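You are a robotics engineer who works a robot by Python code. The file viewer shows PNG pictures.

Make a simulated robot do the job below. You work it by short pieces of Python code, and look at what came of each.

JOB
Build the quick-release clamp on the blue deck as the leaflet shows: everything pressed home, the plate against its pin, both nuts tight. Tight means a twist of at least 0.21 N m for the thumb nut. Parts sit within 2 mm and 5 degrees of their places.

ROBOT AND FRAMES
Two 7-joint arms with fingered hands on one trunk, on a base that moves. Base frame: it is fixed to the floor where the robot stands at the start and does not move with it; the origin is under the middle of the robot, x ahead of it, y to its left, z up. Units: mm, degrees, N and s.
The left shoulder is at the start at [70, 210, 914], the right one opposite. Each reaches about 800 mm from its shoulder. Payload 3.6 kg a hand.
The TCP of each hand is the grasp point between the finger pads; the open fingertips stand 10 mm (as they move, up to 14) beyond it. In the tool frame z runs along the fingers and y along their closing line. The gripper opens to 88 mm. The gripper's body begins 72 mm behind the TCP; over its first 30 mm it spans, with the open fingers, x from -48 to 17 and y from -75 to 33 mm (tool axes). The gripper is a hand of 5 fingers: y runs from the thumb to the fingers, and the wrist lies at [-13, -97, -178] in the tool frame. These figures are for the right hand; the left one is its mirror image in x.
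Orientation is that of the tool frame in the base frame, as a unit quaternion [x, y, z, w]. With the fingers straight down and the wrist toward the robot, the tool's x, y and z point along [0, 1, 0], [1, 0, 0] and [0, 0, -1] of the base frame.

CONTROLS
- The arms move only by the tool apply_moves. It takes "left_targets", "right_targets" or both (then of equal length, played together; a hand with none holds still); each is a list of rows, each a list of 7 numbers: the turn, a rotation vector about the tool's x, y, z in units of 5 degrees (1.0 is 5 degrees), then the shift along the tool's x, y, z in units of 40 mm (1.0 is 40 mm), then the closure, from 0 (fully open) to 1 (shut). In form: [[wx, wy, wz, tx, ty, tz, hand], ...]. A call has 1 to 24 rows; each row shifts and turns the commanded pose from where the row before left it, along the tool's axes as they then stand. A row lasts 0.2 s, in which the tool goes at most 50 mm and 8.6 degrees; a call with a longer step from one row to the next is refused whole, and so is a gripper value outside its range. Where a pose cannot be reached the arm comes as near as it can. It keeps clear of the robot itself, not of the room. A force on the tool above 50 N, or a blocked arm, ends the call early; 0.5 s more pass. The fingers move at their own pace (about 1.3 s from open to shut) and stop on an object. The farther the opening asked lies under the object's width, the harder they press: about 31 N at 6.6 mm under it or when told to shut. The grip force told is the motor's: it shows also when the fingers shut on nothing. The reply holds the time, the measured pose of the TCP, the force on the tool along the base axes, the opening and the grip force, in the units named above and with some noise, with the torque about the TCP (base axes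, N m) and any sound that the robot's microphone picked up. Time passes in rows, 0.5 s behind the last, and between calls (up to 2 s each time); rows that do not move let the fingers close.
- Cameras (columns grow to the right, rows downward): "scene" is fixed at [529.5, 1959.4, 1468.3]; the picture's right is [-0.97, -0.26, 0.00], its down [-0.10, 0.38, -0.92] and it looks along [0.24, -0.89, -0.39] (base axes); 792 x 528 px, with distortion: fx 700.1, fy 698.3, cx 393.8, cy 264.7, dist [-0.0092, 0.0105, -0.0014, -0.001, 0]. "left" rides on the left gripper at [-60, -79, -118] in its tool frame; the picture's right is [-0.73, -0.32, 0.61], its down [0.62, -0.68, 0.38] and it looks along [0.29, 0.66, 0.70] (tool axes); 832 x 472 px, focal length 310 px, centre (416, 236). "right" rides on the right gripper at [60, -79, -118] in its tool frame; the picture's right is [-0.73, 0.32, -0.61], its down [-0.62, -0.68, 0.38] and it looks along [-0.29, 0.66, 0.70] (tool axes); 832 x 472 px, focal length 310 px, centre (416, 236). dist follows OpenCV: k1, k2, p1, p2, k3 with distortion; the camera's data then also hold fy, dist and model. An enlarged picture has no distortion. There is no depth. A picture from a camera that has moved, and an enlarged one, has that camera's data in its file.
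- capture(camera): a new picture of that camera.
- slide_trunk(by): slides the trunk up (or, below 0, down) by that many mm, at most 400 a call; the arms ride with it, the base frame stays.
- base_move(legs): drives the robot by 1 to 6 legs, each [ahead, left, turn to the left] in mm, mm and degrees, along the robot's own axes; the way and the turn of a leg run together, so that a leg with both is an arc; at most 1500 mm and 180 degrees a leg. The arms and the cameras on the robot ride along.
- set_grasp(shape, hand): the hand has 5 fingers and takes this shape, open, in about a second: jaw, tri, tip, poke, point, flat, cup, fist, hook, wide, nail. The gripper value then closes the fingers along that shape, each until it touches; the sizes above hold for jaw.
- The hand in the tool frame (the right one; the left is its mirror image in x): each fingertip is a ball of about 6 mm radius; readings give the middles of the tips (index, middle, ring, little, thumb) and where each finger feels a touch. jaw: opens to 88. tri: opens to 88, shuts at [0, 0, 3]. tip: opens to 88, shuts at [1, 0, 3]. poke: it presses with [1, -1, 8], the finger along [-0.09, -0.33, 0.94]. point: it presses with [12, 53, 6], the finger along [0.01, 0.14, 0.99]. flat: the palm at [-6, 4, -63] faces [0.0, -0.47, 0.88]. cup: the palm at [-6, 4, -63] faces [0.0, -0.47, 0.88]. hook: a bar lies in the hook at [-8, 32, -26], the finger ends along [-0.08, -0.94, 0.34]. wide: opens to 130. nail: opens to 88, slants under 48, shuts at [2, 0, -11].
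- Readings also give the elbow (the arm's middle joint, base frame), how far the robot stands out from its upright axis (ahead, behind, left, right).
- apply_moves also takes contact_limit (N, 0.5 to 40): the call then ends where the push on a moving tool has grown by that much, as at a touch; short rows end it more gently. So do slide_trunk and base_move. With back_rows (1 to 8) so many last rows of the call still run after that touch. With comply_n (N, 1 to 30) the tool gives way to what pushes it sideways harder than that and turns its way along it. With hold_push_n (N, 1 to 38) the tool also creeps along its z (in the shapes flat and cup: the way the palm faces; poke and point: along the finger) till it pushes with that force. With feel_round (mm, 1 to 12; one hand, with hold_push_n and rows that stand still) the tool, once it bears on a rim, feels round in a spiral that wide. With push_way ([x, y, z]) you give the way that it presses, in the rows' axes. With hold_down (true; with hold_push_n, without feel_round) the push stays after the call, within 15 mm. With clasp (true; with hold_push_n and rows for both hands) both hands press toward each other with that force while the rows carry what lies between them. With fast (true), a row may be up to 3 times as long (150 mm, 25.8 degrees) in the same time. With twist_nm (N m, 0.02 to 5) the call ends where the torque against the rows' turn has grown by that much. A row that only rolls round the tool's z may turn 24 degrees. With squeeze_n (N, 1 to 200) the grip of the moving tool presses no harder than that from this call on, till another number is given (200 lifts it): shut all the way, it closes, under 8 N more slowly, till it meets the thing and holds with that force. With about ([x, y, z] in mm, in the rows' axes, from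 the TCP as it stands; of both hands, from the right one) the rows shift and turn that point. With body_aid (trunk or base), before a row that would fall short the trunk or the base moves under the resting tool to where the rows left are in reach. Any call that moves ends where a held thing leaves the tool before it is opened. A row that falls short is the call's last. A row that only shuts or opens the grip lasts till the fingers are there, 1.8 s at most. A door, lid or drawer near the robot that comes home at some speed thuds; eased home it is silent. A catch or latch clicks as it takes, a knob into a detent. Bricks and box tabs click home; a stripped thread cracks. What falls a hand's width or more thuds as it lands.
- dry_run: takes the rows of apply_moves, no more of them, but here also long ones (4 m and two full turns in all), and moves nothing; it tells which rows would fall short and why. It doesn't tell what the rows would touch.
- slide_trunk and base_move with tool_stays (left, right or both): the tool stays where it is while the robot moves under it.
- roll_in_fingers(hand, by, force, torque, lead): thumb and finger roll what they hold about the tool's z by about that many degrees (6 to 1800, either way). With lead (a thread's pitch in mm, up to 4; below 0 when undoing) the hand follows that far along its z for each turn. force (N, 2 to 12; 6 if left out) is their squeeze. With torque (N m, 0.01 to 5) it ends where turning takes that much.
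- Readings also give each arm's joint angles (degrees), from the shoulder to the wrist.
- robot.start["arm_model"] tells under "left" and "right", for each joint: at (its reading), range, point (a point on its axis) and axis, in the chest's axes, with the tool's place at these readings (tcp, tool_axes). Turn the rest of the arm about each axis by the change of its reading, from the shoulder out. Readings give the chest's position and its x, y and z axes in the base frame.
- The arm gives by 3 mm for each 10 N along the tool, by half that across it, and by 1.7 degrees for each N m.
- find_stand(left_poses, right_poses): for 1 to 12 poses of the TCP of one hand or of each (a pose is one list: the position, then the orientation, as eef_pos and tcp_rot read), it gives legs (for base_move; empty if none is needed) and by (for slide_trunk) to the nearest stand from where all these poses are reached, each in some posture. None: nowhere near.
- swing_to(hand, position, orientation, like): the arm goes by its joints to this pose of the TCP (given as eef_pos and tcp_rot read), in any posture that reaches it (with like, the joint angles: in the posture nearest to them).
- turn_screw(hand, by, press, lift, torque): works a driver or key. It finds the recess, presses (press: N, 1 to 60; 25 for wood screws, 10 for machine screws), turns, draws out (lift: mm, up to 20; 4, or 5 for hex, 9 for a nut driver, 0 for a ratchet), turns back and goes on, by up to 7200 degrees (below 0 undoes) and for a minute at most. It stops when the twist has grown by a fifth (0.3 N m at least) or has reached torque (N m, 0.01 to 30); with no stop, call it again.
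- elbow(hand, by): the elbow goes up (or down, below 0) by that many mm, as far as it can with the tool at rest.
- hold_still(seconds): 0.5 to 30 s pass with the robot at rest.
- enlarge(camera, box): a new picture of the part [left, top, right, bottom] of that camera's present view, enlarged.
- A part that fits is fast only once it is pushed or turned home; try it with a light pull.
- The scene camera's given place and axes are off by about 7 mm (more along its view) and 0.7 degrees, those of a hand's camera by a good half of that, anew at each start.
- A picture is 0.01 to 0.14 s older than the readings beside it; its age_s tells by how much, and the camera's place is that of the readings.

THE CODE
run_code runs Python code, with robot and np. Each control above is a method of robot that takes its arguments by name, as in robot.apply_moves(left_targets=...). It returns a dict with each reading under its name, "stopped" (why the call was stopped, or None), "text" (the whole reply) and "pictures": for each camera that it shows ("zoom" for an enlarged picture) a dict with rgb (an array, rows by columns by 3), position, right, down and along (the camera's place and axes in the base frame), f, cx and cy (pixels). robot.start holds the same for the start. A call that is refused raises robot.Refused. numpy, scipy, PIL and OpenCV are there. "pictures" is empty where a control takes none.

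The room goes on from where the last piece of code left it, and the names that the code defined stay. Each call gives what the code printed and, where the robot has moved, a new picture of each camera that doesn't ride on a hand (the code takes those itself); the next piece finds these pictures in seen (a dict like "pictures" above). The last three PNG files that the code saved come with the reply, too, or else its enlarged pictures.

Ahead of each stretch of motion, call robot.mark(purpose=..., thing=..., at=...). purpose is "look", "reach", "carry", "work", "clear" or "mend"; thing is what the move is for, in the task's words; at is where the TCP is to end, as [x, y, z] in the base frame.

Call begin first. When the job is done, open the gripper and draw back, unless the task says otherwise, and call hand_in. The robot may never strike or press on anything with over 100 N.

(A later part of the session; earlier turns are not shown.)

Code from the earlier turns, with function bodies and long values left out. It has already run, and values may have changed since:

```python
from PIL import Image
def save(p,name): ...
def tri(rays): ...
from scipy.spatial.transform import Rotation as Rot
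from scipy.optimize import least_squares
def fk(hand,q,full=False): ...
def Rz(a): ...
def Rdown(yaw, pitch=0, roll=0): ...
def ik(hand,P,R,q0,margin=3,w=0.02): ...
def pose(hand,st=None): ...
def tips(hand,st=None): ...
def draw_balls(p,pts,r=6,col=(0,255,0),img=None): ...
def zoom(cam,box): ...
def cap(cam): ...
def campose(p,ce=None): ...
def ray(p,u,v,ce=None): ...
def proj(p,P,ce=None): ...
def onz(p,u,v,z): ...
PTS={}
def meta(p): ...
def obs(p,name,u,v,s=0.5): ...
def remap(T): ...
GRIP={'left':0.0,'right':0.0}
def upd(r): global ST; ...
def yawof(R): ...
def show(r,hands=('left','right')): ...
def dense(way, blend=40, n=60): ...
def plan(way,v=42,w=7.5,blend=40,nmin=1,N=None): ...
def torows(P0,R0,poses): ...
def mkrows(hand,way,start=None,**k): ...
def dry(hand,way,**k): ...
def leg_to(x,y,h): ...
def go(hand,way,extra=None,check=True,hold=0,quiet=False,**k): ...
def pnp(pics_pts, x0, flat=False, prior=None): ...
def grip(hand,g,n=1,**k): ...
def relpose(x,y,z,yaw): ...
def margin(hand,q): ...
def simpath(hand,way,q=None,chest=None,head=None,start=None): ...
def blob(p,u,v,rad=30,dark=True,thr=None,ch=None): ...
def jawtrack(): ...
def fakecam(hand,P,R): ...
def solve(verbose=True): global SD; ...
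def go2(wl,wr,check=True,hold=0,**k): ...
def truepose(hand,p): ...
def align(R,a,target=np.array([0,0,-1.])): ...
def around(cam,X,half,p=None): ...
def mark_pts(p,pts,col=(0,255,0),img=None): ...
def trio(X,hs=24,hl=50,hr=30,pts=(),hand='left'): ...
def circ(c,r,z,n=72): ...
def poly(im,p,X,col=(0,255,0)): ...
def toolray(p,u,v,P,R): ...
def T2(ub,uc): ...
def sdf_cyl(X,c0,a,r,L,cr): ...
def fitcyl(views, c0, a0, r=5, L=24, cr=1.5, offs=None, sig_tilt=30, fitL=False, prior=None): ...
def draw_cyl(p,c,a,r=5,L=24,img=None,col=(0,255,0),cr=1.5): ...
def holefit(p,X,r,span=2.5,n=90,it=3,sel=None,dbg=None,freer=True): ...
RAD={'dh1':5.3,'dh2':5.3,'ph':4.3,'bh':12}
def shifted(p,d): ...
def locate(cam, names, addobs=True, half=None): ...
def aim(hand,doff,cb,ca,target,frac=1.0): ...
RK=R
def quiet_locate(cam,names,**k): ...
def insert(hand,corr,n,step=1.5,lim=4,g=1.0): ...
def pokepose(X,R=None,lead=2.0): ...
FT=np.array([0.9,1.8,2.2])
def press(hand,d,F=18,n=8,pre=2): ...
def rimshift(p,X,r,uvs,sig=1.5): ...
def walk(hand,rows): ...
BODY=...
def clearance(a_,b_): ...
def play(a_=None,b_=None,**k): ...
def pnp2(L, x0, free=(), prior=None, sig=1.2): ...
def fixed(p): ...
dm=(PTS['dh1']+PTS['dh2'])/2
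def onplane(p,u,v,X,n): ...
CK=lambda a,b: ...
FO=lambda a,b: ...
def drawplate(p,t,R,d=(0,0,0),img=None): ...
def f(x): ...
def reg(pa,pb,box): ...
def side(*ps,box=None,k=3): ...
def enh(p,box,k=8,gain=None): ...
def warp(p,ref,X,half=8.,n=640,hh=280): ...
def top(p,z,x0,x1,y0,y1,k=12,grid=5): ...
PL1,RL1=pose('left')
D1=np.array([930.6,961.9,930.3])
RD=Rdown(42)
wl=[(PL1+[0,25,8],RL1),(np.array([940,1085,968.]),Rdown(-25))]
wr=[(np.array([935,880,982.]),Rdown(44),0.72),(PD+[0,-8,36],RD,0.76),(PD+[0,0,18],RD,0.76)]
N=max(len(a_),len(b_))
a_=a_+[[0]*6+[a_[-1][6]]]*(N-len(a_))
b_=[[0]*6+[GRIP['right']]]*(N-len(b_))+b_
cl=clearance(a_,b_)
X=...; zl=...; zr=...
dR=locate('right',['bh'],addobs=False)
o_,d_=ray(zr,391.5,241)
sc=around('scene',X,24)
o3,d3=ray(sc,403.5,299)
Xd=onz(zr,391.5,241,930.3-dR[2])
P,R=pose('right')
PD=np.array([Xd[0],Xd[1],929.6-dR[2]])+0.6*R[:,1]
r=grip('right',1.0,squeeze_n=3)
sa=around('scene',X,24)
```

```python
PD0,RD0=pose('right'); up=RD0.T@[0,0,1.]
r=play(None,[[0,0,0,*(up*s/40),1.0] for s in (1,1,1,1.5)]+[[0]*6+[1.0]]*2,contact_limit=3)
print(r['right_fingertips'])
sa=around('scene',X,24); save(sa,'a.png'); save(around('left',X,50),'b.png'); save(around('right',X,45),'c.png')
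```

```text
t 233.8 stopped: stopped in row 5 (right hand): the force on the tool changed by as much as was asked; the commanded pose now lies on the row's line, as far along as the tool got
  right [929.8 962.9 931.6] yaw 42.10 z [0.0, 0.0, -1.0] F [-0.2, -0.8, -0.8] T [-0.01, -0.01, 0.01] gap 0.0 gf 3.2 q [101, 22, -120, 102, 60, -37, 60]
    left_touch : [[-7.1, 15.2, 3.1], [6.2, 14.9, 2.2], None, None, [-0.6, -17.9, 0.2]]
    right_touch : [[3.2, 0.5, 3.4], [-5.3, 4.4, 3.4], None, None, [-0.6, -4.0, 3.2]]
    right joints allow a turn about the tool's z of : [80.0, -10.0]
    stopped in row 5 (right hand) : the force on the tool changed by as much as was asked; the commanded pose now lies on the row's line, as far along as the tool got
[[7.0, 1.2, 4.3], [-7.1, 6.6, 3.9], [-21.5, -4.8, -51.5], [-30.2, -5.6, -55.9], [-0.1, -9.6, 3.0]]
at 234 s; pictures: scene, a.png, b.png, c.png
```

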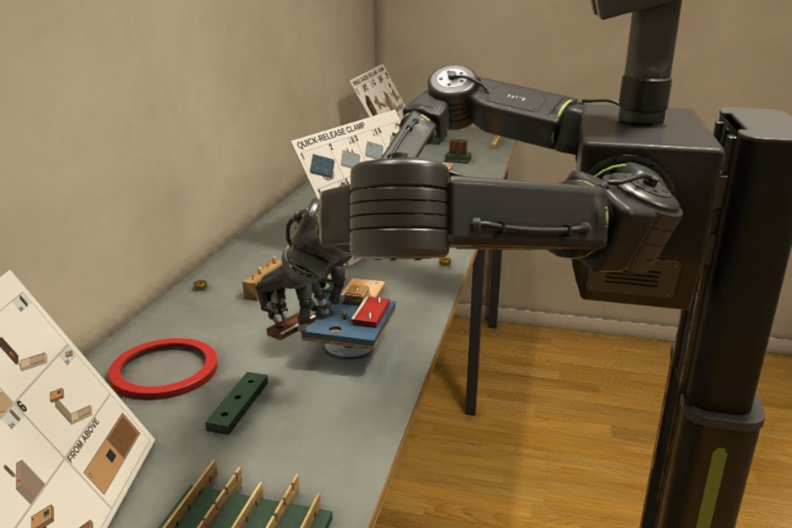

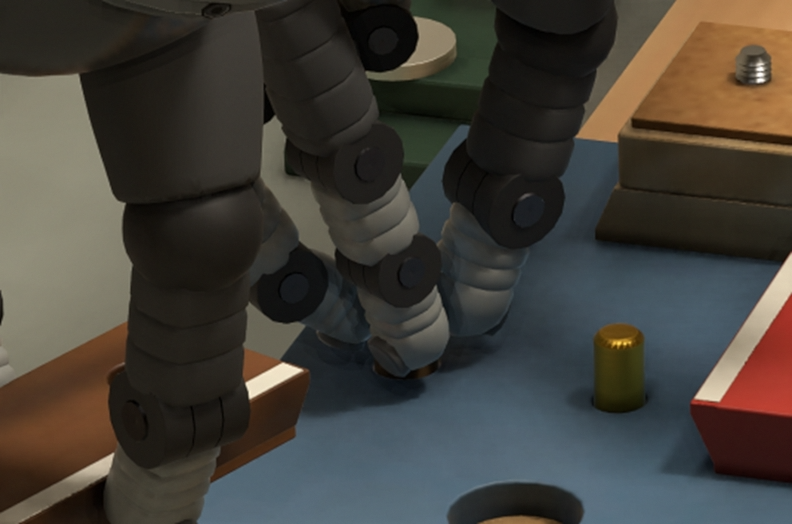

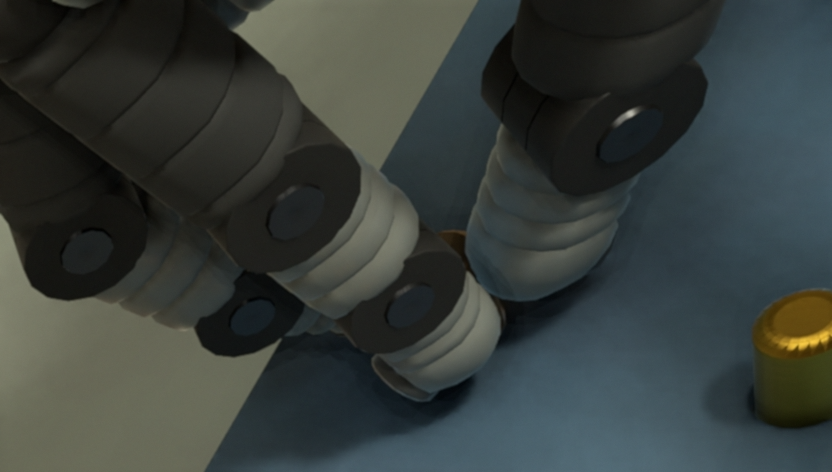

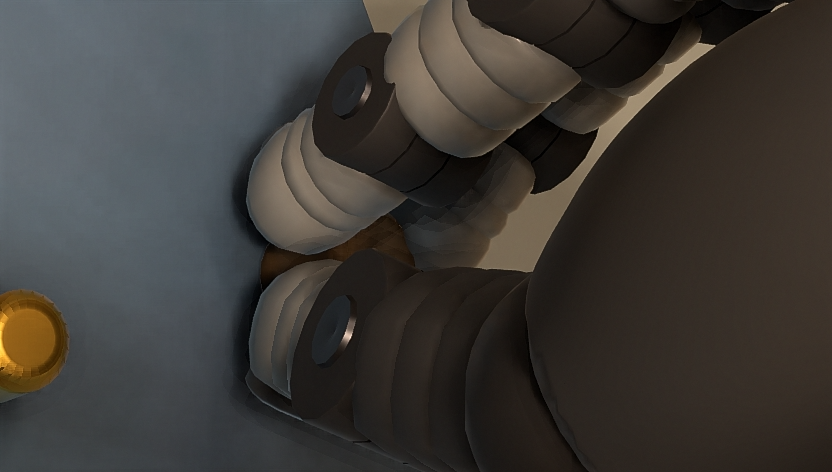

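```python
robot.mark(purpose='mend',thing='brown fence',at=[930.5,940,931])
r=grip('right',0.76)
Pl,Rl=pose('left'); Pr,Rr=pose('right')
wr=[(Pr+[0,0,40],Rr),((925,880,990),Rr),((895,785,992),Rdown(40,pitch=-12))]
wl=[(PL1+[0,25,6],RL1),(PL1+[0,0,-3],RL1)]
b_=mkrows('right',wr,v=32,w=6,blend=18); a_=mkrows('left',wl,v=26,w=6,blend=15)
lag=3; N=max(len(b_),lag+len(a_)); b_=b_+[[0]*6+[b_[-1][6]]]*(N-len(b_)); a_=[[0]*6+[1.0]]*(N-len(a_))+a_
d_=robot.dry_run(left_targets=a_,right_targets=b_)['text']; cl=clearance(a_,b_); print(d_[:60],cl,N)
if d_.startswith('every') and min(cl)>90:
    r=play(a_,b_)
    r2=upd(robot.set_grasp(shape='poke',hand='right')); GRIP['right']=0
    print(r2['left_fingertips'],r2.get('left_touch'))
    pr=cap('right'); pl=cap('left')
    sa=around('scene',dm+[0,0,18],24); save(sa,'a.png')
    sb=around('left',dm+[0,0,22],75,pl); save(sb,'b.png')
    sc=around('right',dm+[0,0,15],48,pr); save(sc,'c.png')
```

```text
t 235.6 stopped: None
  right [929.5 962.6 931.5] yaw 42.10 z [0.0, 0.0, -1.0] F [-0.9, 0.1, 0.2] T [-0.01, 0.04, -0.04] gap 19.6 gf 0.1 q [101, 22, -120, 102, 60, -37, 60]
    left_mean force : [0.12, 0.12, -0.18]
    left_touch : [[-6.6, 14.8, 3.3], [8.2, 15.2, 2.9], None, None, [0.0, -17.5, 1.0]]
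    right_mean force : [-0.24, 0.29, -0.46]
    right joints allow a turn about the tool's z of : [80.0, -10.0]
  tips [[6.6, 17.0, 4.0], [-6.4, 16.0, 2.8], [-20.5, -6.9, -46.6], [-30.0, -7.2, -52.7], [-0.7, -16.6, 3.8]]
every row is in reach
left fingertips at the last pose, as n [99, 106, 134, 149, 153, 152, 147, 131, 118, 110] 10
t 238.8 stopped: None
  left [931.5 938.  949.3] yaw 0.81 z [0.006, -0.008, -1.0] F [0.7, 0.0, 0.2] T [-0.02, 0.0, -0.01] gap 29.8 gf 4.1 q [100, 17, -114, 105, 54, -68, 100]
  right [894.  784.1 993.1] yaw 39.91 z [0.156, 0.131, -0.979] F [0.7, 1.1, 0.4] T [-0.02, 0.02, -0.03] gap 19.2 gf 0.0 q [109, 65, -122, 127, 54, -31, 44]
    left_touch : [[-7.4, 15.2, 3.0], [8.0, 14.6, 3.4], None, None, [0.2, -17.8, 1.2]]
    left joints allow a turn about the tool's z of : [50.0, -80.0]
    right joints allow a turn about the tool's z of : [150.0, -10.0]
[[-7.0, 19.6, 3.1], [7.5, 20.1, 3.1], [21.2, -5.0, -53.0], [30.8, -5.2, -56.3], [0.4, -22.2, 2.4]] [[-7.3, 15.5, 3.4], [8.2, 15.7, 2.2], None, None, [0.0, -17.9, 0.1]]
at 240 s; pictures: scene, a.png, b.png, c.png
```

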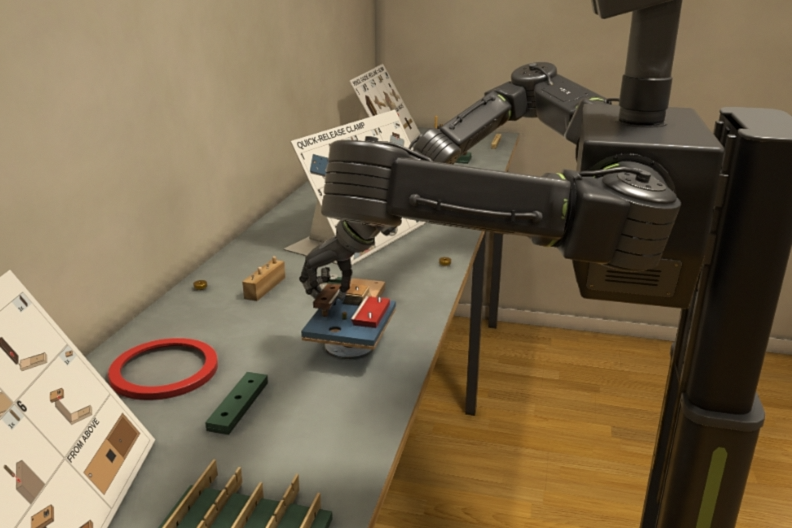

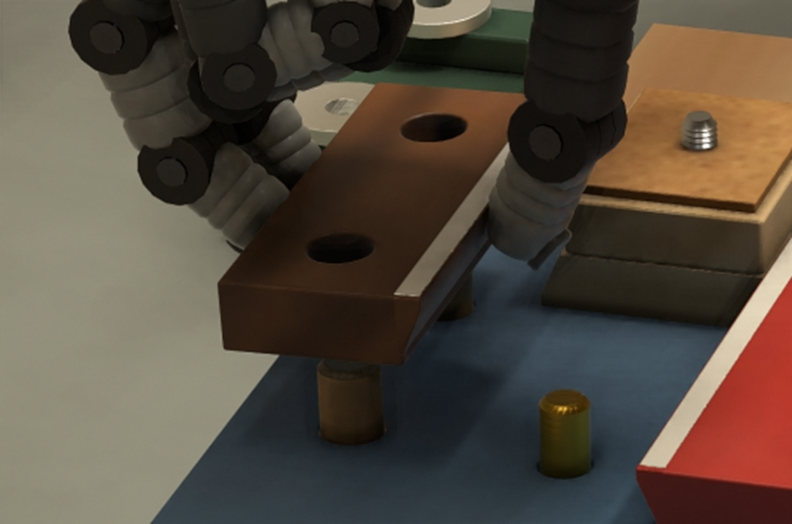

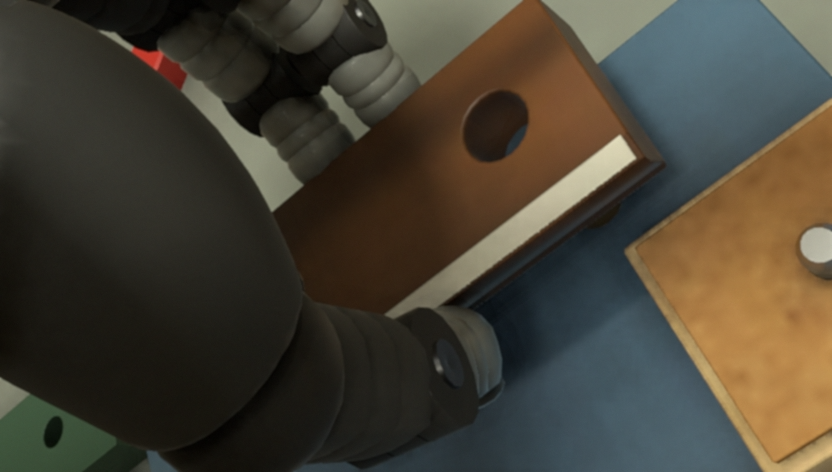

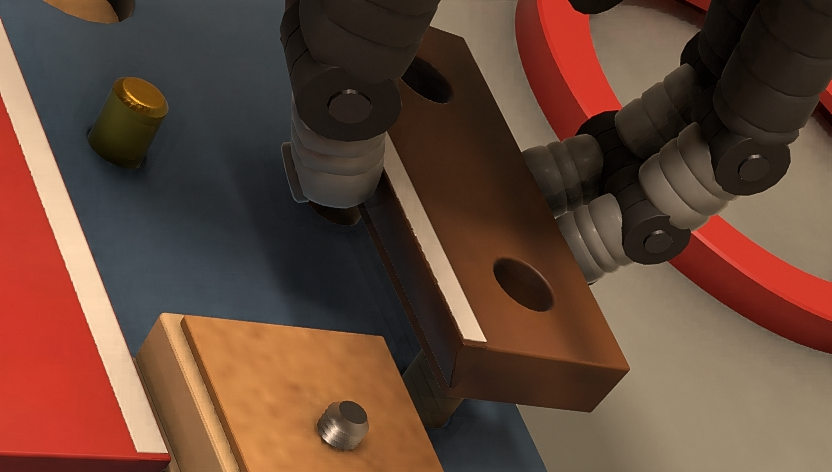

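```python
def pnp3(L,K,x0,sig=1.5,prior=None,s=.2):
    # L: (pic, model pt, u, v); K: (pic, world pt, u, v) ties; free shifts for the hand cameras
    cams=sorted({p['cam'] for p,*_ in L+K}-{'scene'})
    def sh(x,p): return 0 if p['cam']=='scene' else x[6+3*cams.index(p['cam']):9+3*cams.index(p['cam'])]
    def f(x):
        R=Rot.from_rotvec(np.radians(x[3:6])).as_matrix(); out=[]
        for p,m,u_,v_ in L:
            o,d=ray(p,u_,v_); out+=list(np.cross(R@np.array(m,float)+x[:3]-o-sh(x,p),d)/s)
        for p,m,u_,v_ in K:
            o,d=ray(p,u_,v_); out+=list(np.cross(np.array(m,float)-o-sh(x,p),d)/s)
        out+=list(x[6:]/sig)
        if prior: out+=list(prior(x[:3],R))
        return np.array(out)
    so=least_squares(f,np.r_[x0,np.zeros(3*len(cams))],loss='soft_l1'); R=Rot.from_rotvec(np.radians(so.x[3:6])).as_matrix()
    sd=np.sqrt(np.diag(np.linalg.inv(so.jac.T@so.jac)))
    print('t',so.x[:3].round(2).tolist(),'rot',so.x[3:6].round(2).tolist(),'sd',sd[:6].round(2).tolist(),dict(zip(cams,so.x[6:].reshape(-1,3).round(2).tolist())),'res',(np.linalg.norm(so.fun[:3*len(L+K)].reshape(-1,3),axis=1)*s).round(1).tolist())
    return so.x[:3],R,dict(zip(cams,so.x[6:].reshape(-1,3)))
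def holeuv(cam,n,p0=None):
    p0=p0 or cap(cam); dist=np.linalg.norm(PTS[n]-p0['position']); z=around(cam,PTS[n],max(30,(RAD[n]+8)*310/dist*1.3),p0)
    h=holefit(z,PTS[n],RAD[n]); print(n,h); return (z,PTS[n],*proj(z,h[0]))
L=[(sa,(0,22,0),340.5,248),(sa,(0,-22,0),434,127.5),(sa,(14.7,36.7,0),219,283),(sa,(-18.2,36.7,0),420,297),(sa,(14.7,-36.7,0),377,84),
   (sc,(0,-22,0),523.5,284.5),(sc,(14.7,-36.7,0),630,370),(sc,(-18.2,-36.7,0),462,346),(sc,(14.7,36.7,0),464,38),
   (sb,(0,-22,0),495.5,126),(sb,(-18.2,-36.7,0),641,156)]
K=[(sc,PTS['pintop'],141,96.5),holeuv('right','bh',pr)]
try: K.append(holeuv('left','bh',pl))
except Exception as e: print(e)
t_,R_,sh=pnp3(L,K,[931,939,949,0,0,1])
for s_,n in ((22,'d1top'),(-22,'d2top')): print(n,(t_+R_@[0,s_,-12]).round(2),PTS[n].round(2))
im=sa['rgb'].copy(); im2=sc['rgb'].copy()
for s_ in (22,-22):
    poly(im,sa,circ([0,s_],5.3,0)@R_.T+t_); poly(im2,shifted(sc,sh['right']),circ([0,s_],5.3,0)@R_.T+t_)
for n in ('dh1','dh2'): poly(im,sa,circ(PTS[n],5,918.7),(255,0,0)); poly(im2,shifted(sc,sh['right']),circ(PTS[n],5,918.7),(255,0,0))
Image.fromarray(im).save('a.png'); Image.fromarray(im2).save('c.png')
```

```text
bh (array([ 897.4, 1001.8,  918.9]), np.float64(10.188870302445775), 1.0, 90)
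bh (array([ 897. , 1002.4,  918.9]), np.float64(10.146513434955022), 1.0, 90)
t [931.38, 939.56, 950.32] rot [-0.48, 2.85, 1.13] sd [0.14, 0.25, 0.15, 0.16, 0.43, 0.15] {'left': [-0.26, -0.12, 0.57], 'right': [-0.13, 1.62, -0.03]} res [0.1, 0.1, 0.2, 0.1, 0.1, 0.1, 0.1, 0.3, 0.3, 0.1, 0.4, 0.3, 0.3, 0.2]
d1top [930.3 961.5 938.2] [930.3 961.9 930.7]
d2top [931.2 917.5 938.5] [931.  918.  930.5]
at 240 s; pictures: a.png, c.png
```

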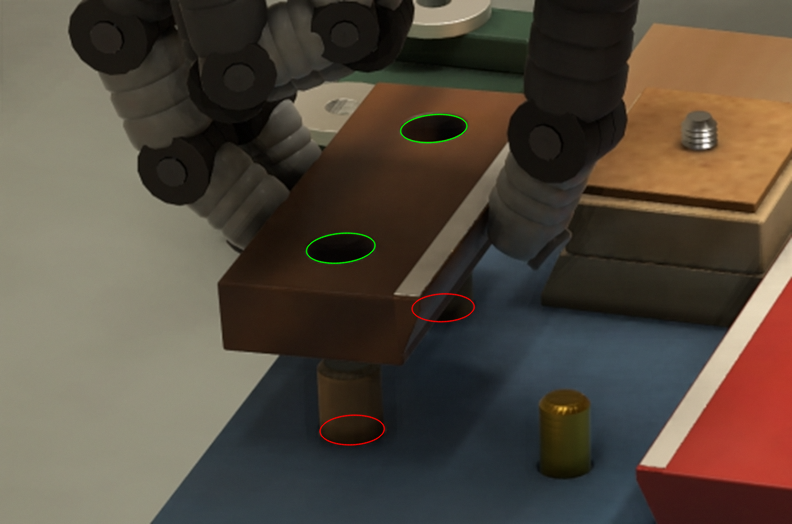

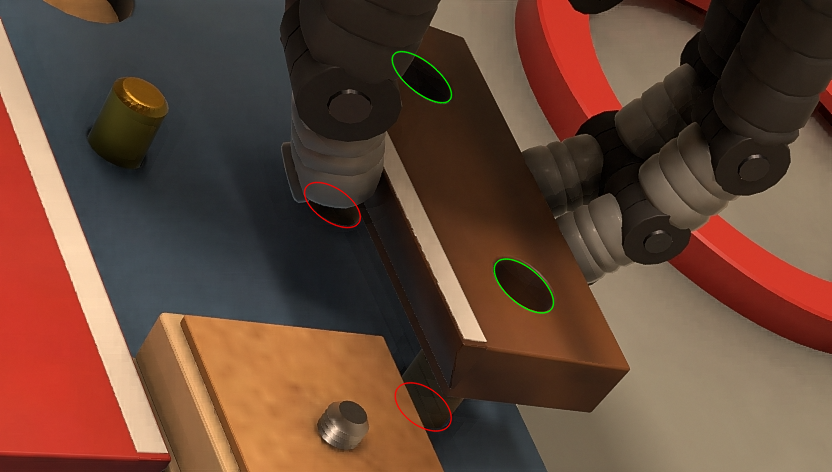

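```python
P,R=pose('left')
cb=t_+R_@[0,0,-12]
M=Rz(1.2)@R_.T
M=Rot.from_rotvec(Rot.from_matrix(M).as_rotvec()*.9).as_matrix()
tg=np.array([930.85,939.95,cb[2]])
Pn=tg+M@(P-cb); Rn=M@R
ps_=[(P+(Pn-P)*.5+[0,0,-1.5],Rot.from_rotvec(Rot.from_matrix(M).as_rotvec()*.5).as_matrix()@R,1.0)]+[(Pn+[0,0,-d],Rn,1.0) for d in (3.5,5.5,7,8.5,10,12,14,16,17.5,19,20,21)]
rows=torows(P,R,ps_)
print(robot.dry_run(left_targets=rows)['text'][:80])
r=play(rows,contact_limit=5)
print(pose('left')[0]-Pn)
sa=around('scene',dm+[0,0,10],24); save(sa,'a.png')
sc=around('right',dm+[0,0,10],48); save(sc,'c.png')
```

```text
every row is in reach
left fingertips at the last pose, as now bent (base frame)
t 243.7 stopped: None
  left [931.7 939.5 929.2] yaw 1.37 z [0.049, 0.008, -0.999] F [1.8, -0.6, 1.0] T [-0.03, -0.05, -0.03] gap 27.1 gf 4.0 q [98, 16, -117, 105, 48, -69, 105]
    left_touch : [[-7.4, 14.9, 3.1], [7.2, 14.4, 2.6], None, None, [-0.7, -18.6, 3.4]]
    left joints allow a turn about the tool's z of : [50.0, -90.0]
[  0.6   1.1 -20.2]
at 244 s; pictures: scene, a.png, c.png
```

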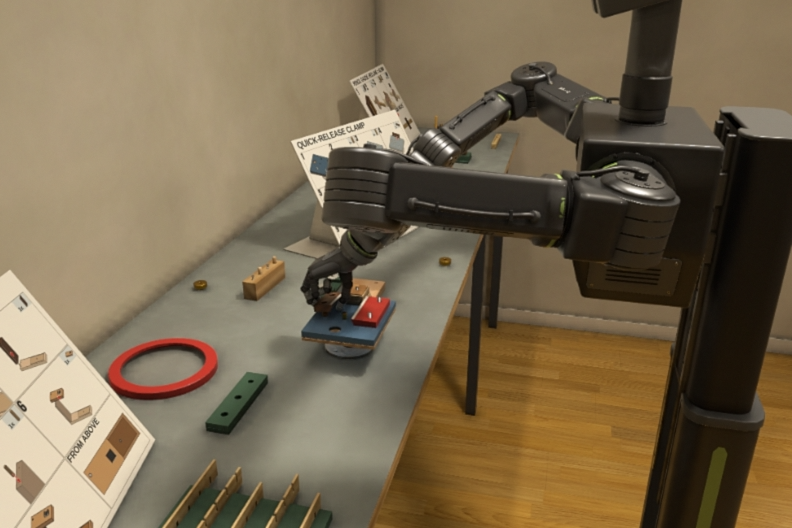

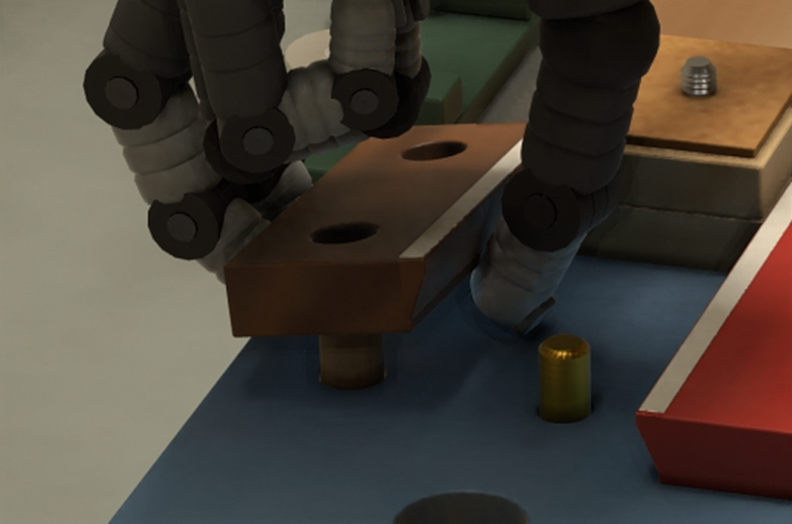

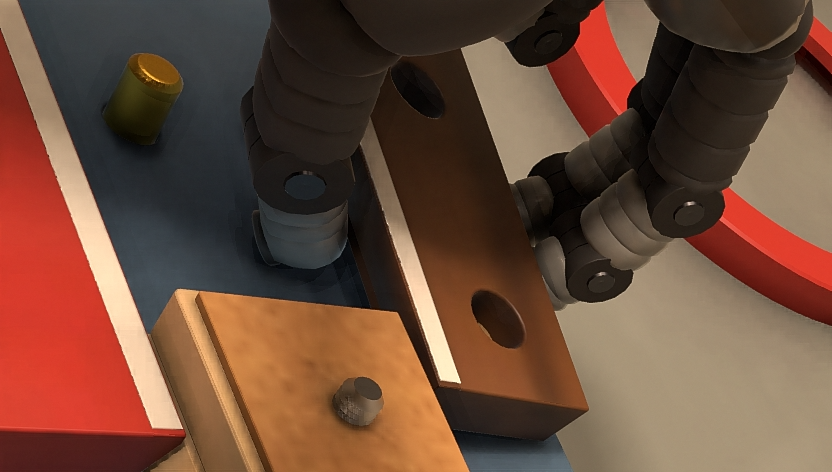

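```python
pl=cap('left'); pr=cap('right')
sb=around('left',dm+[0,0,14],75,pl); save(sb,'b.png')
s2=around('scene',[928,962,930],11); save(s2,'a.png')
L=[(sa,(0,22,0),344.5,233),(sa,(0,-22,0),434.5,150.5),(sa,(14.7,36.7,0),225,267),(sa,(-18.2,36.7,0),425,259),(sa,(14.7,-36.7,0),384,125),(sa,(14.7,36.7,-11.5),234,336),
   (sc,(0,-22,0),498.5,318.5),(sc,(0,22,0),418,90),(sc,(14.7,-36.7,0),588,409),(sc,(-18.2,-36.7,0),436,386),(sc,(14.7,-36.7,-11.5),544,441)]
K=[(sc,PTS['pintop'],155.5,72.5),holeuv('right','bh',pr)]
t_,R_,sh=pnp3(L,K,[931,939,938,0,0,1])
for s_,n in ((22,'d1top'),(-22,'d2top')): print(n,(t_+R_@[0,s_,-12]).round(2),(t_+R_@[0,s_,0]).round(2),PTS[n].round(2))
print(tips('left')[[0,1,4]], (tips('left')[[0,1,4]]-t_)@R_)
```

```text
bh (array([ 897.6, 1001.8,  918.9]), np.float64(10.183299165782362), 1.0, 90)
t [931.44, 938.67, 939.64] rot [7.68, 8.45, 2.09] sd [0.16, 0.28, 0.17, 0.19, 0.37, 0.2] {'right': [-0.48, 1.21, 0.11]} res [0.1, 0.4, 0.3, 0.1, 0.5, 0.0, 0.2, 0.2, 0.2, 0.2, 0.1, 0.5, 0.1]
d1top [929.1 962.  930.9] [930.9 960.5 942.6] [930.3 961.9 930.7]
d2top [930.2 918.4 924.9] [932.  916.9 936.7] [931.  918.  930.5]
[[951.  933.1 926.9]
 [950.4 948.2 927.2]
 [911.8 938.8 926.6]] [[ 20.9  -7.8  -8.8]
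 [ 21.    7.2 -10.6]
 [-17.5  -1.1 -15.7]]
at 244 s; pictures: b.png, a.png
```

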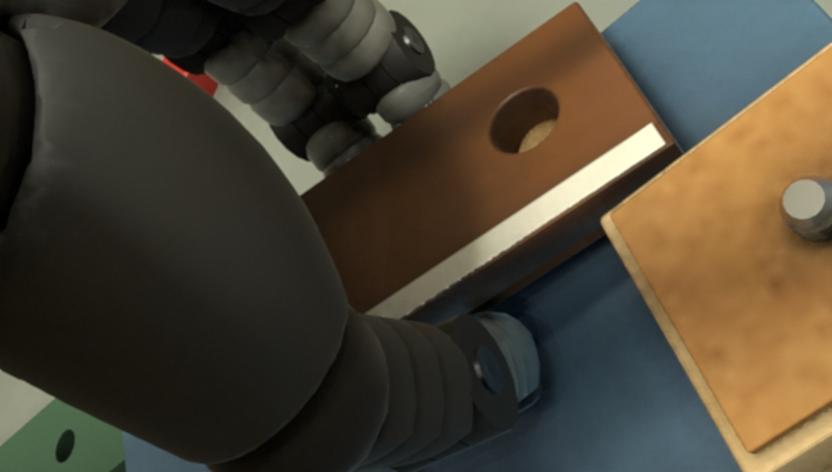

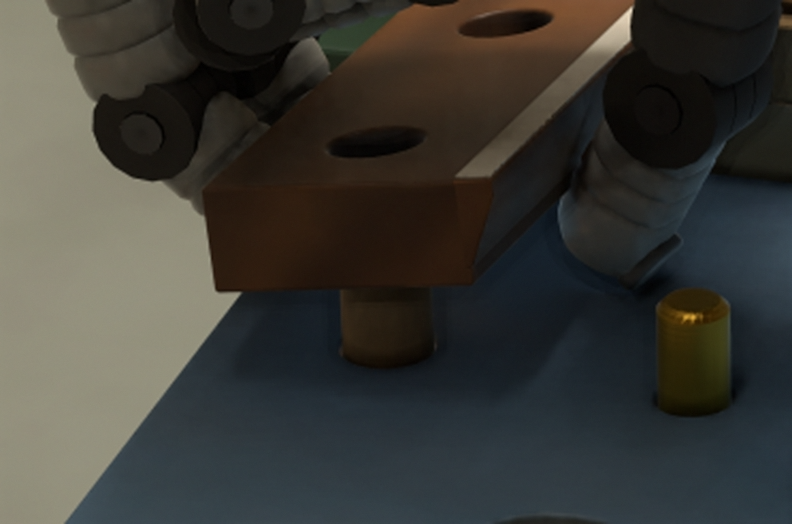

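```python
r=play([[0,0,0,0,0,0,0.5]]+[[0,0,0,0,0,0,0.5]]*2)
pl=cap('left'); pr=cap('right')
sa=around('scene',dm+[0,0,10],24); save(sa,'a.png')
sb=around('left',dm+[0,0,14],75,pl); save(sb,'b.png')
sc=around('right',dm+[0,0,10],48,pr); save(sc,'c.png')
```

```text
t 245.9 stopped: None
  left [931.2 939.3 929.5] yaw 1.13 z [0.047, 0.008, -0.999] F [-0.6, -0.9, 4.5] T [-0.04, 0.11, 0.02] gap 45.4 gf 0.1 q [98, 16, -117, 105, 48, -69, 104]
    left_mean force : [0.67, 0.13, 2.21]
    left_touch : [None, None, None, None, [-3.3, -35.1, 10.6]]
    right_mean force : [-0.12, -0.01, 0.09]
    left joints allow a turn about the tool's z of : [50.0, -90.0]
at 246 s; pictures: scene, a.png, b.png, c.png
```

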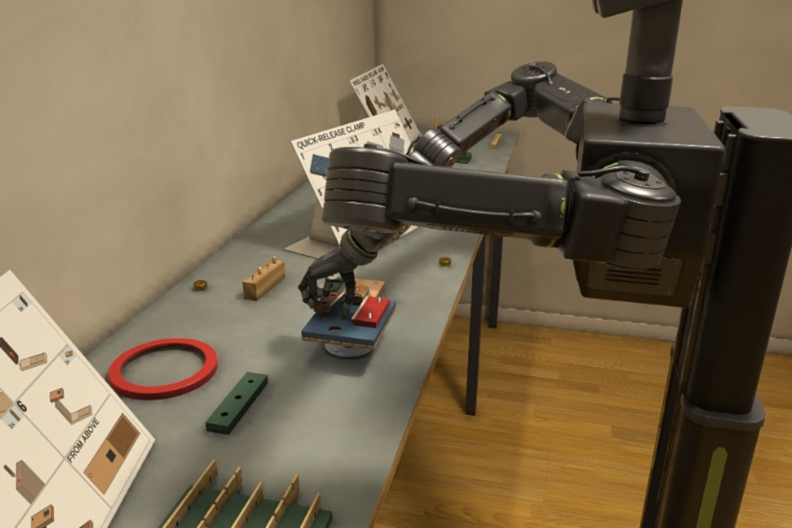

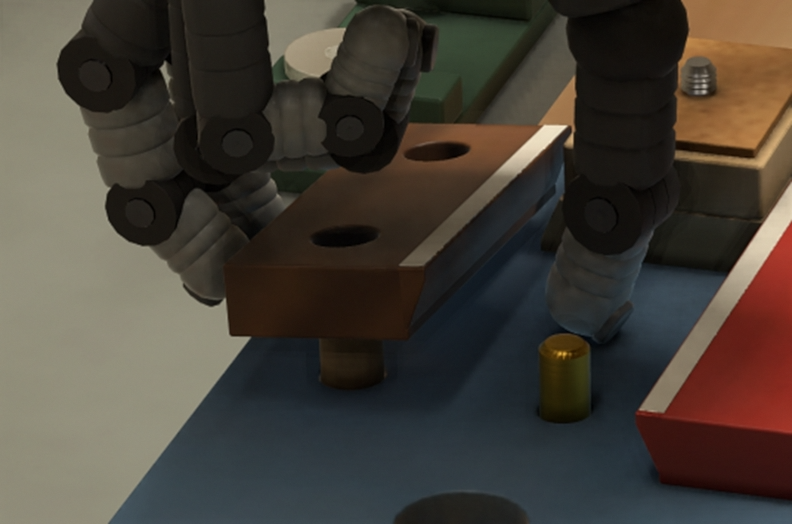

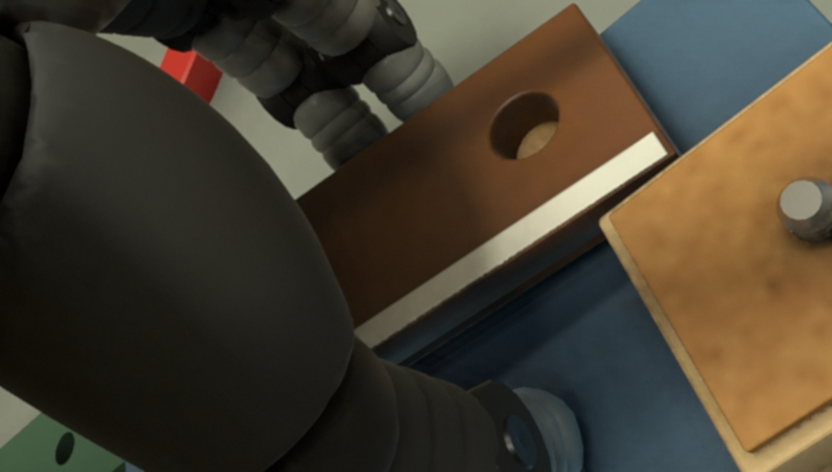

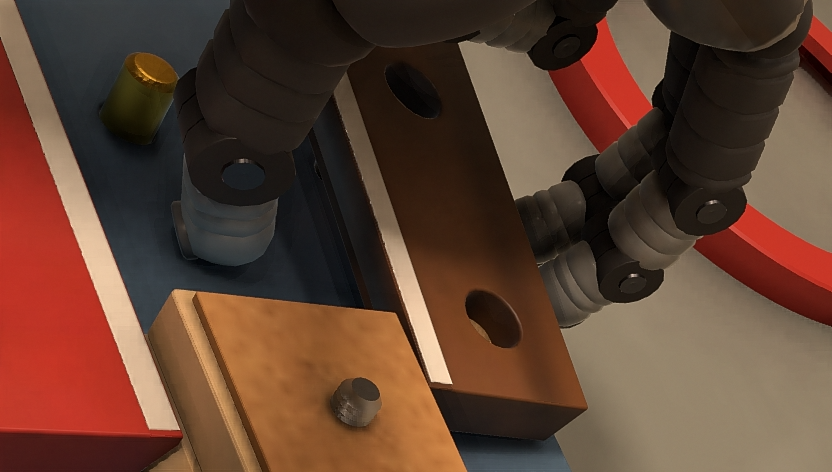

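```python
L=[(sa,(0,22,0),344.5,236),(sa,(0,-22,0),437,151),(sa,(14.7,36.7,0),226,264),(sa,(-18.2,36.7,0),425,267),(sa,(-18.2,-36.7,0),571,126),(sa,(14.7,36.7,-11.5),231,335),
   (sc,(0,-22,0),493.5,318.5),(sc,(0,22,0),413.5,90),(sc,(14.7,-36.7,0),587,407),(sc,(-18.2,-36.7,0),428,388),(sc,(14.7,-36.7,-11.5),543,440)]
K=[(sc,PTS['pintop'],151.5,72.5),holeuv('right','bh',pr)]
t_,R_,sh=pnp3(L,K,[931,939,938,0,0,1])
for s_,n in ((22,'d1top'),(-22,'d2top')): print(n,(t_+R_@[0,s_,-12]).round(2),(t_+R_@[0,s_,0]).round(2),PTS[n].round(2))
XP=t_+R_@[-7.5,17,0]; print(XP)
Pl,Rl=pose('left'); Pr,Rr=pose('right')
PK=pokepose(XP+[0,0,7],lead=0)
robot.mark(purpose='mend',thing='brown fence',at=PK.round(1).tolist())
wl=[(Pl+[0,0,48],Rl),((950,1105,1005),Rdown(-50),0.45)]
wr=[(PK+[0,-25,28],RK),(PK,RK)]
a_=mkrows('left',wl,v=30,w=7,blend=20); b_=mkrows('right',wr,v=26,w=7,blend=22)
lag=4; N=max(len(a_),lag+len(b_))
a_=a_+[[0]*6+[a_[-1][6]]]*(N-len(a_)); b_=[[0]*7]*(N-len(b_))+b_
d_=robot.dry_run(left_targets=a_,right_targets=b_)['text']; cl=clearance(a_,b_); print(d_[:60],cl)
if d_.startswith('every') and min(cl)>85:
    r=play(a_,b_)
    print(r['right_fingertips'])
    pl=cap('left'); pr=cap('right')
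    sa=around('scene',dm+[0,0,14],24); Image.fromarray(mark_pts(sa,[XP])).save('a.png')
    sb=around('left',dm+[0,0,14],45,pl); Image.fromarray(mark_pts(sb,[XP])).save('b.png')
    sc=around('right',dm+[0,10,14],80,pr); Image.fromarray(mark_pts(sc,[XP])).save('c.png')
```

```text
bh (array([ 897.4, 1001.9,  918.9]), np.float64(10.178190988938583), 1.0, 90)
t [931.36, 938.89, 939.36] rot [7.66, 5.94, 1.97] sd [0.15, 0.3, 0.17, 0.16, 0.31, 0.17] {'right': [-0.55, 0.63, 0.59]} res [0.1, 0.1, 0.3, 0.1, 0.1, 0.1, 0.2, 0.3, 0.2, 0.1, 0.1, 0.6, 0.2]
d1top [929.5 962.3 930.5] [930.8 960.7 942.3] [930.3 961.9 930.7]
d2top [930.7 918.7 924.6] [932.  917.1 936.4] [931.  918.  930.5]
[923.4 955.4 942.4]
every row is in reach
left fingertips at the last pose, as n [107, 120, 144, 171, 190, 186, 181, 177, 174, 166, 154, 143, 140]
t 249.7 stopped: None
  left [ 950.2 1106.5 1002.8] yaw -50.12 z [0.008, -0.01, -1.0] F [0.6, 0.0, 0.4] T [-0.01, 0.0, 0.01] gap 47.9 gf 0.1 q [110, 50, -118, 102, 104, -37, -8]
  right [922.2 953.3 955.3] yaw 14.59 z [0.294, 0.175, -0.94] F [0.9, 0.2, 0.5] T [-0.01, -0.01, 0.01] gap 0.0 gf 0.0 q [86, 30, -106, 119, 19, -69, 99]
    left joints allow a turn about the tool's z of : [70.0, -140.0]
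    right joints allow a turn about the tool's z of : [80.0, -250.0]
[[1.9, 0.6, 3.1], [-6.8, -3.6, -39.0], [-20.4, -5.9, -45.3], [-31.1, -7.1, -51.4], [4.9, -2.2, -33.3]]
at 250 s; pictures: scene, a.png, b.png, c.png
```

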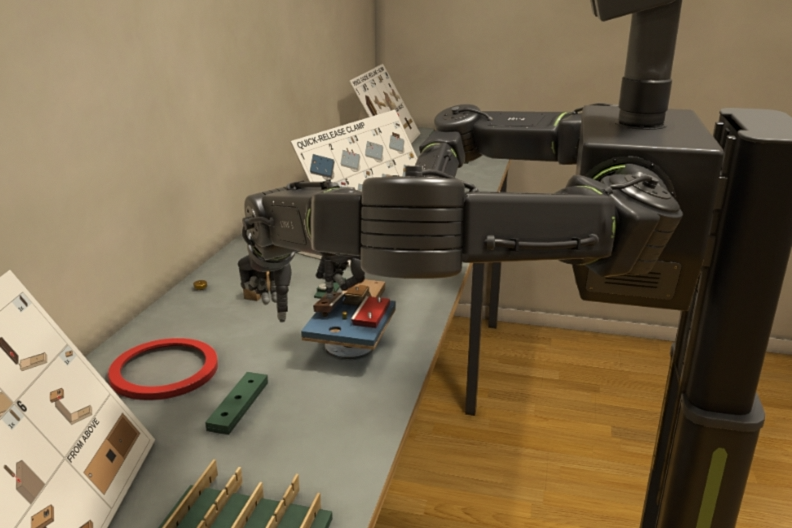

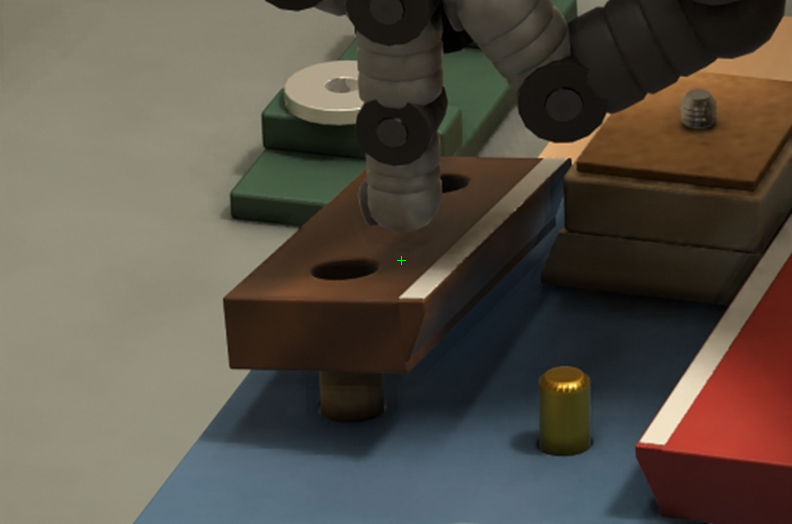

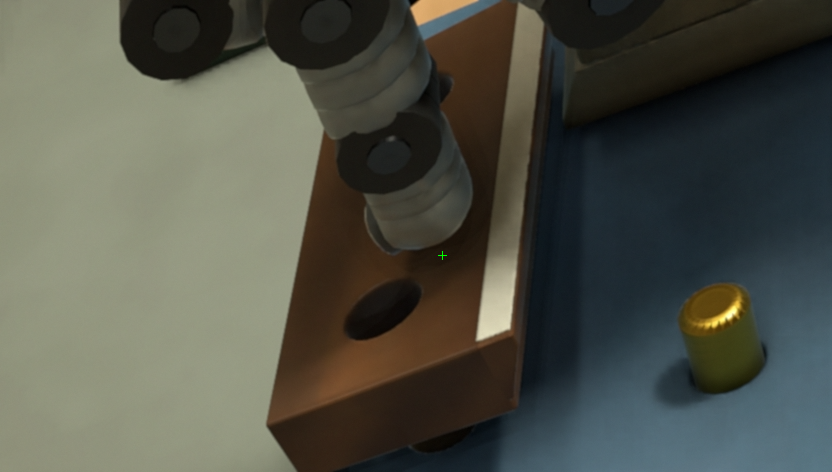

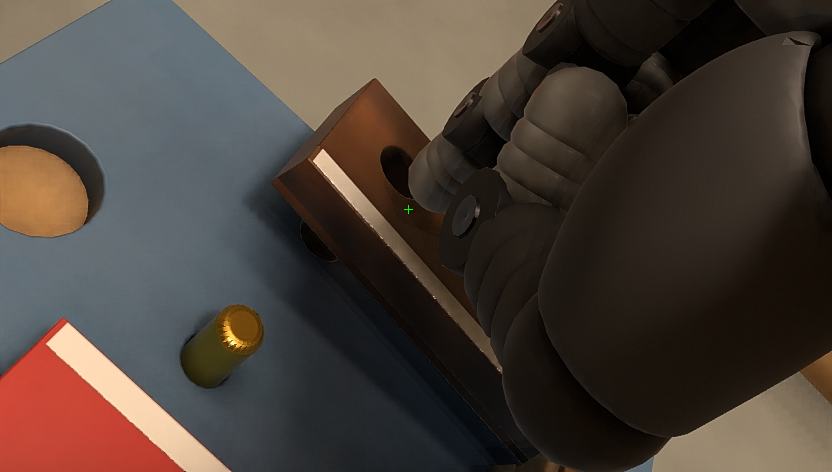

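```python
P,R=pose('right')
st=[(0,0,-2.5),(0,0,-2),(0,0,-1.2),(0.1,0,-1),(0.3,0,-1),(0.3,0,-1),(0.3,0,-1),(0.2,0,-1),(0,0,-1)]
r=play(None,[[0,0,0,*(R.T@np.array(s)/40),0] for s in st],contact_limit=4)
print(pose('right')[0]-P)
pl=cap('left'); pr=cap('right')
sa=around('scene',dm+[0,0,14],24); save(sa,'a.png')
sb=around('left',dm+[0,0,14],45,pl); save(sb,'b.png')
sc=around('right',dm+[0,10,14],80,pr); save(sc,'c.png')
```

```text
t 252.2 stopped: None
  right [924.2 954.9 944.6] yaw 14.59 z [0.294, 0.175, -0.94] F [0.3, 0.4, -0.4] T [0.01, -0.01, -0.02] gap 0.0 gf 0.1 q [84, 29, -106, 118, 17, -68, 99]
    right joints allow a turn about the tool's z of : [80.0, -250.0]
[  2.    1.6 -10.7]
at 252 s; pictures: scene, a.png, b.png, c.png
```

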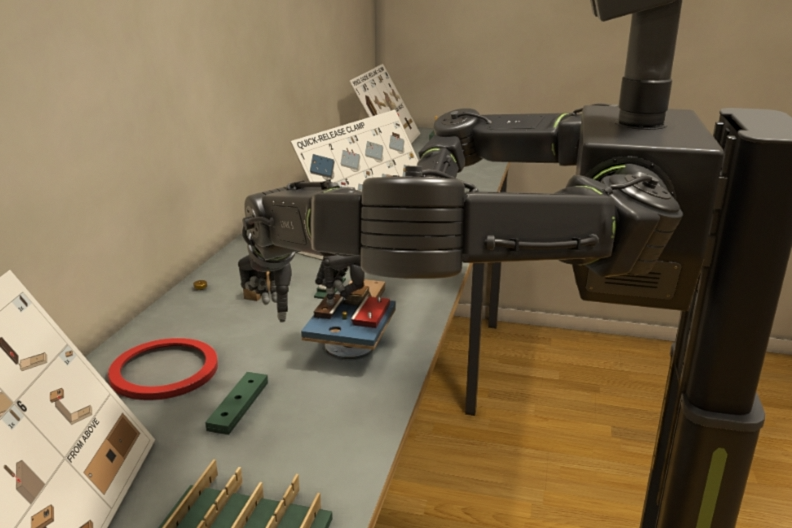

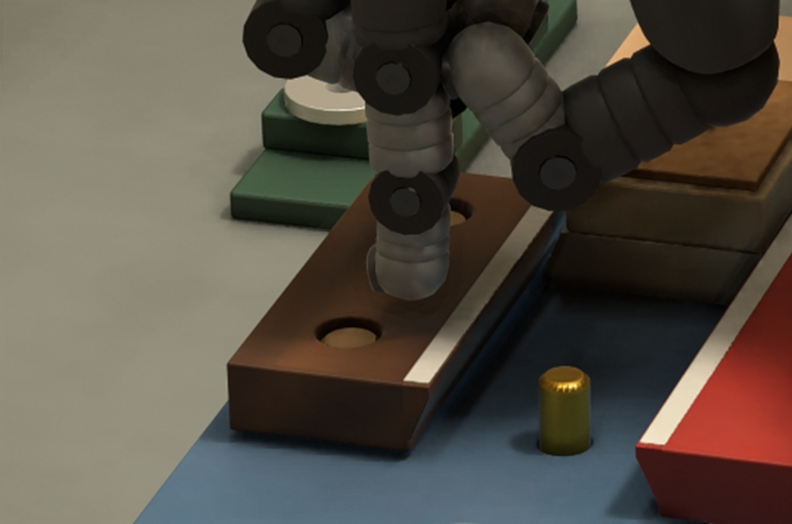

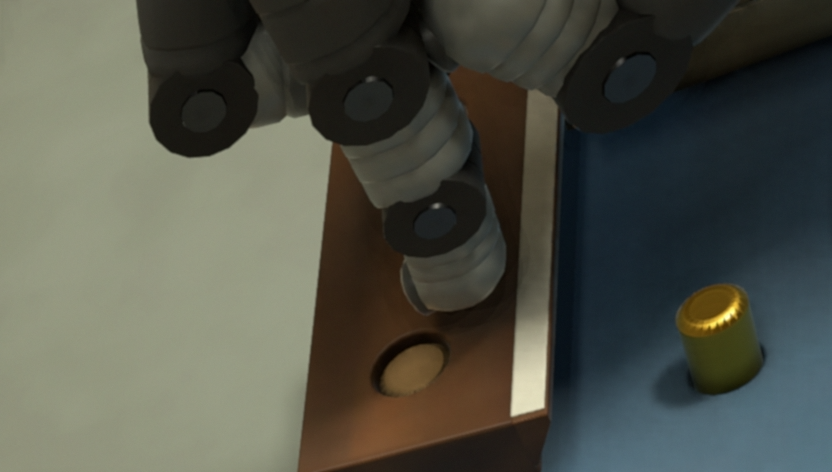

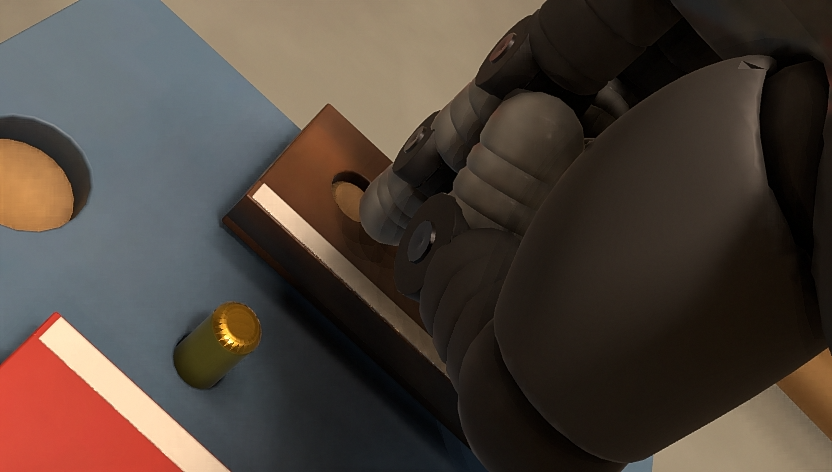

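```python
dL=locate('left',['bh'],addobs=False)
o2,d2=ray(sb,457,268)
FTip,res=tri([ray(sa,412,264),(o2+dL,d2)]); print(FTip,res,pose('right')[0]+pose('right')[1]@FT)
d=np.array([930.4,940.5,932.7+6+0.8])-FTip; print(d)
robot.mark(purpose='mend',thing='press the brown fence home',at=(pose('right')[0]+d-[0,0,4]).round(1).tolist())
r=press('right',d,F=32,n=9)
sa=around('scene',dm+[0,0,14],24); save(sa,'a.png')
sb=around('left',dm+[0,0,14],45); save(sb,'b.png')
```

```text
bh [-0.15, 1.08] r 10.24 q 1.00
  offset [0.08, -0.74, 0.5] cost 0.2
[921.  957.6 943. ] [0.16825880722220093, 0.16825880722221168] [926.2 956.6 943.2]
[  9.4 -17.1  -3.5]
t 255.7 stopped: None
  right [930.3 938.4 937.7] yaw 14.70 z [0.31, 0.182, -0.933] F [-2.7, -0.9, 31.4] T [0.11, -0.18, 0.02] gap 0.0 gf 0.0 q [82, 32, -106, 117, 14, -65, 98]
    left_mean force : [-0.22, -0.06, 0.02]
    right_mean force : [-2.17, -0.87, 22.09]
    right_touch : [[0.6, 3.7, 7.7], None, None, None, None]
    right joints allow a turn about the tool's z of : [20.0, -350.0]
    heard : snap
at 256 s; pictures: scene, a.png, b.png
```

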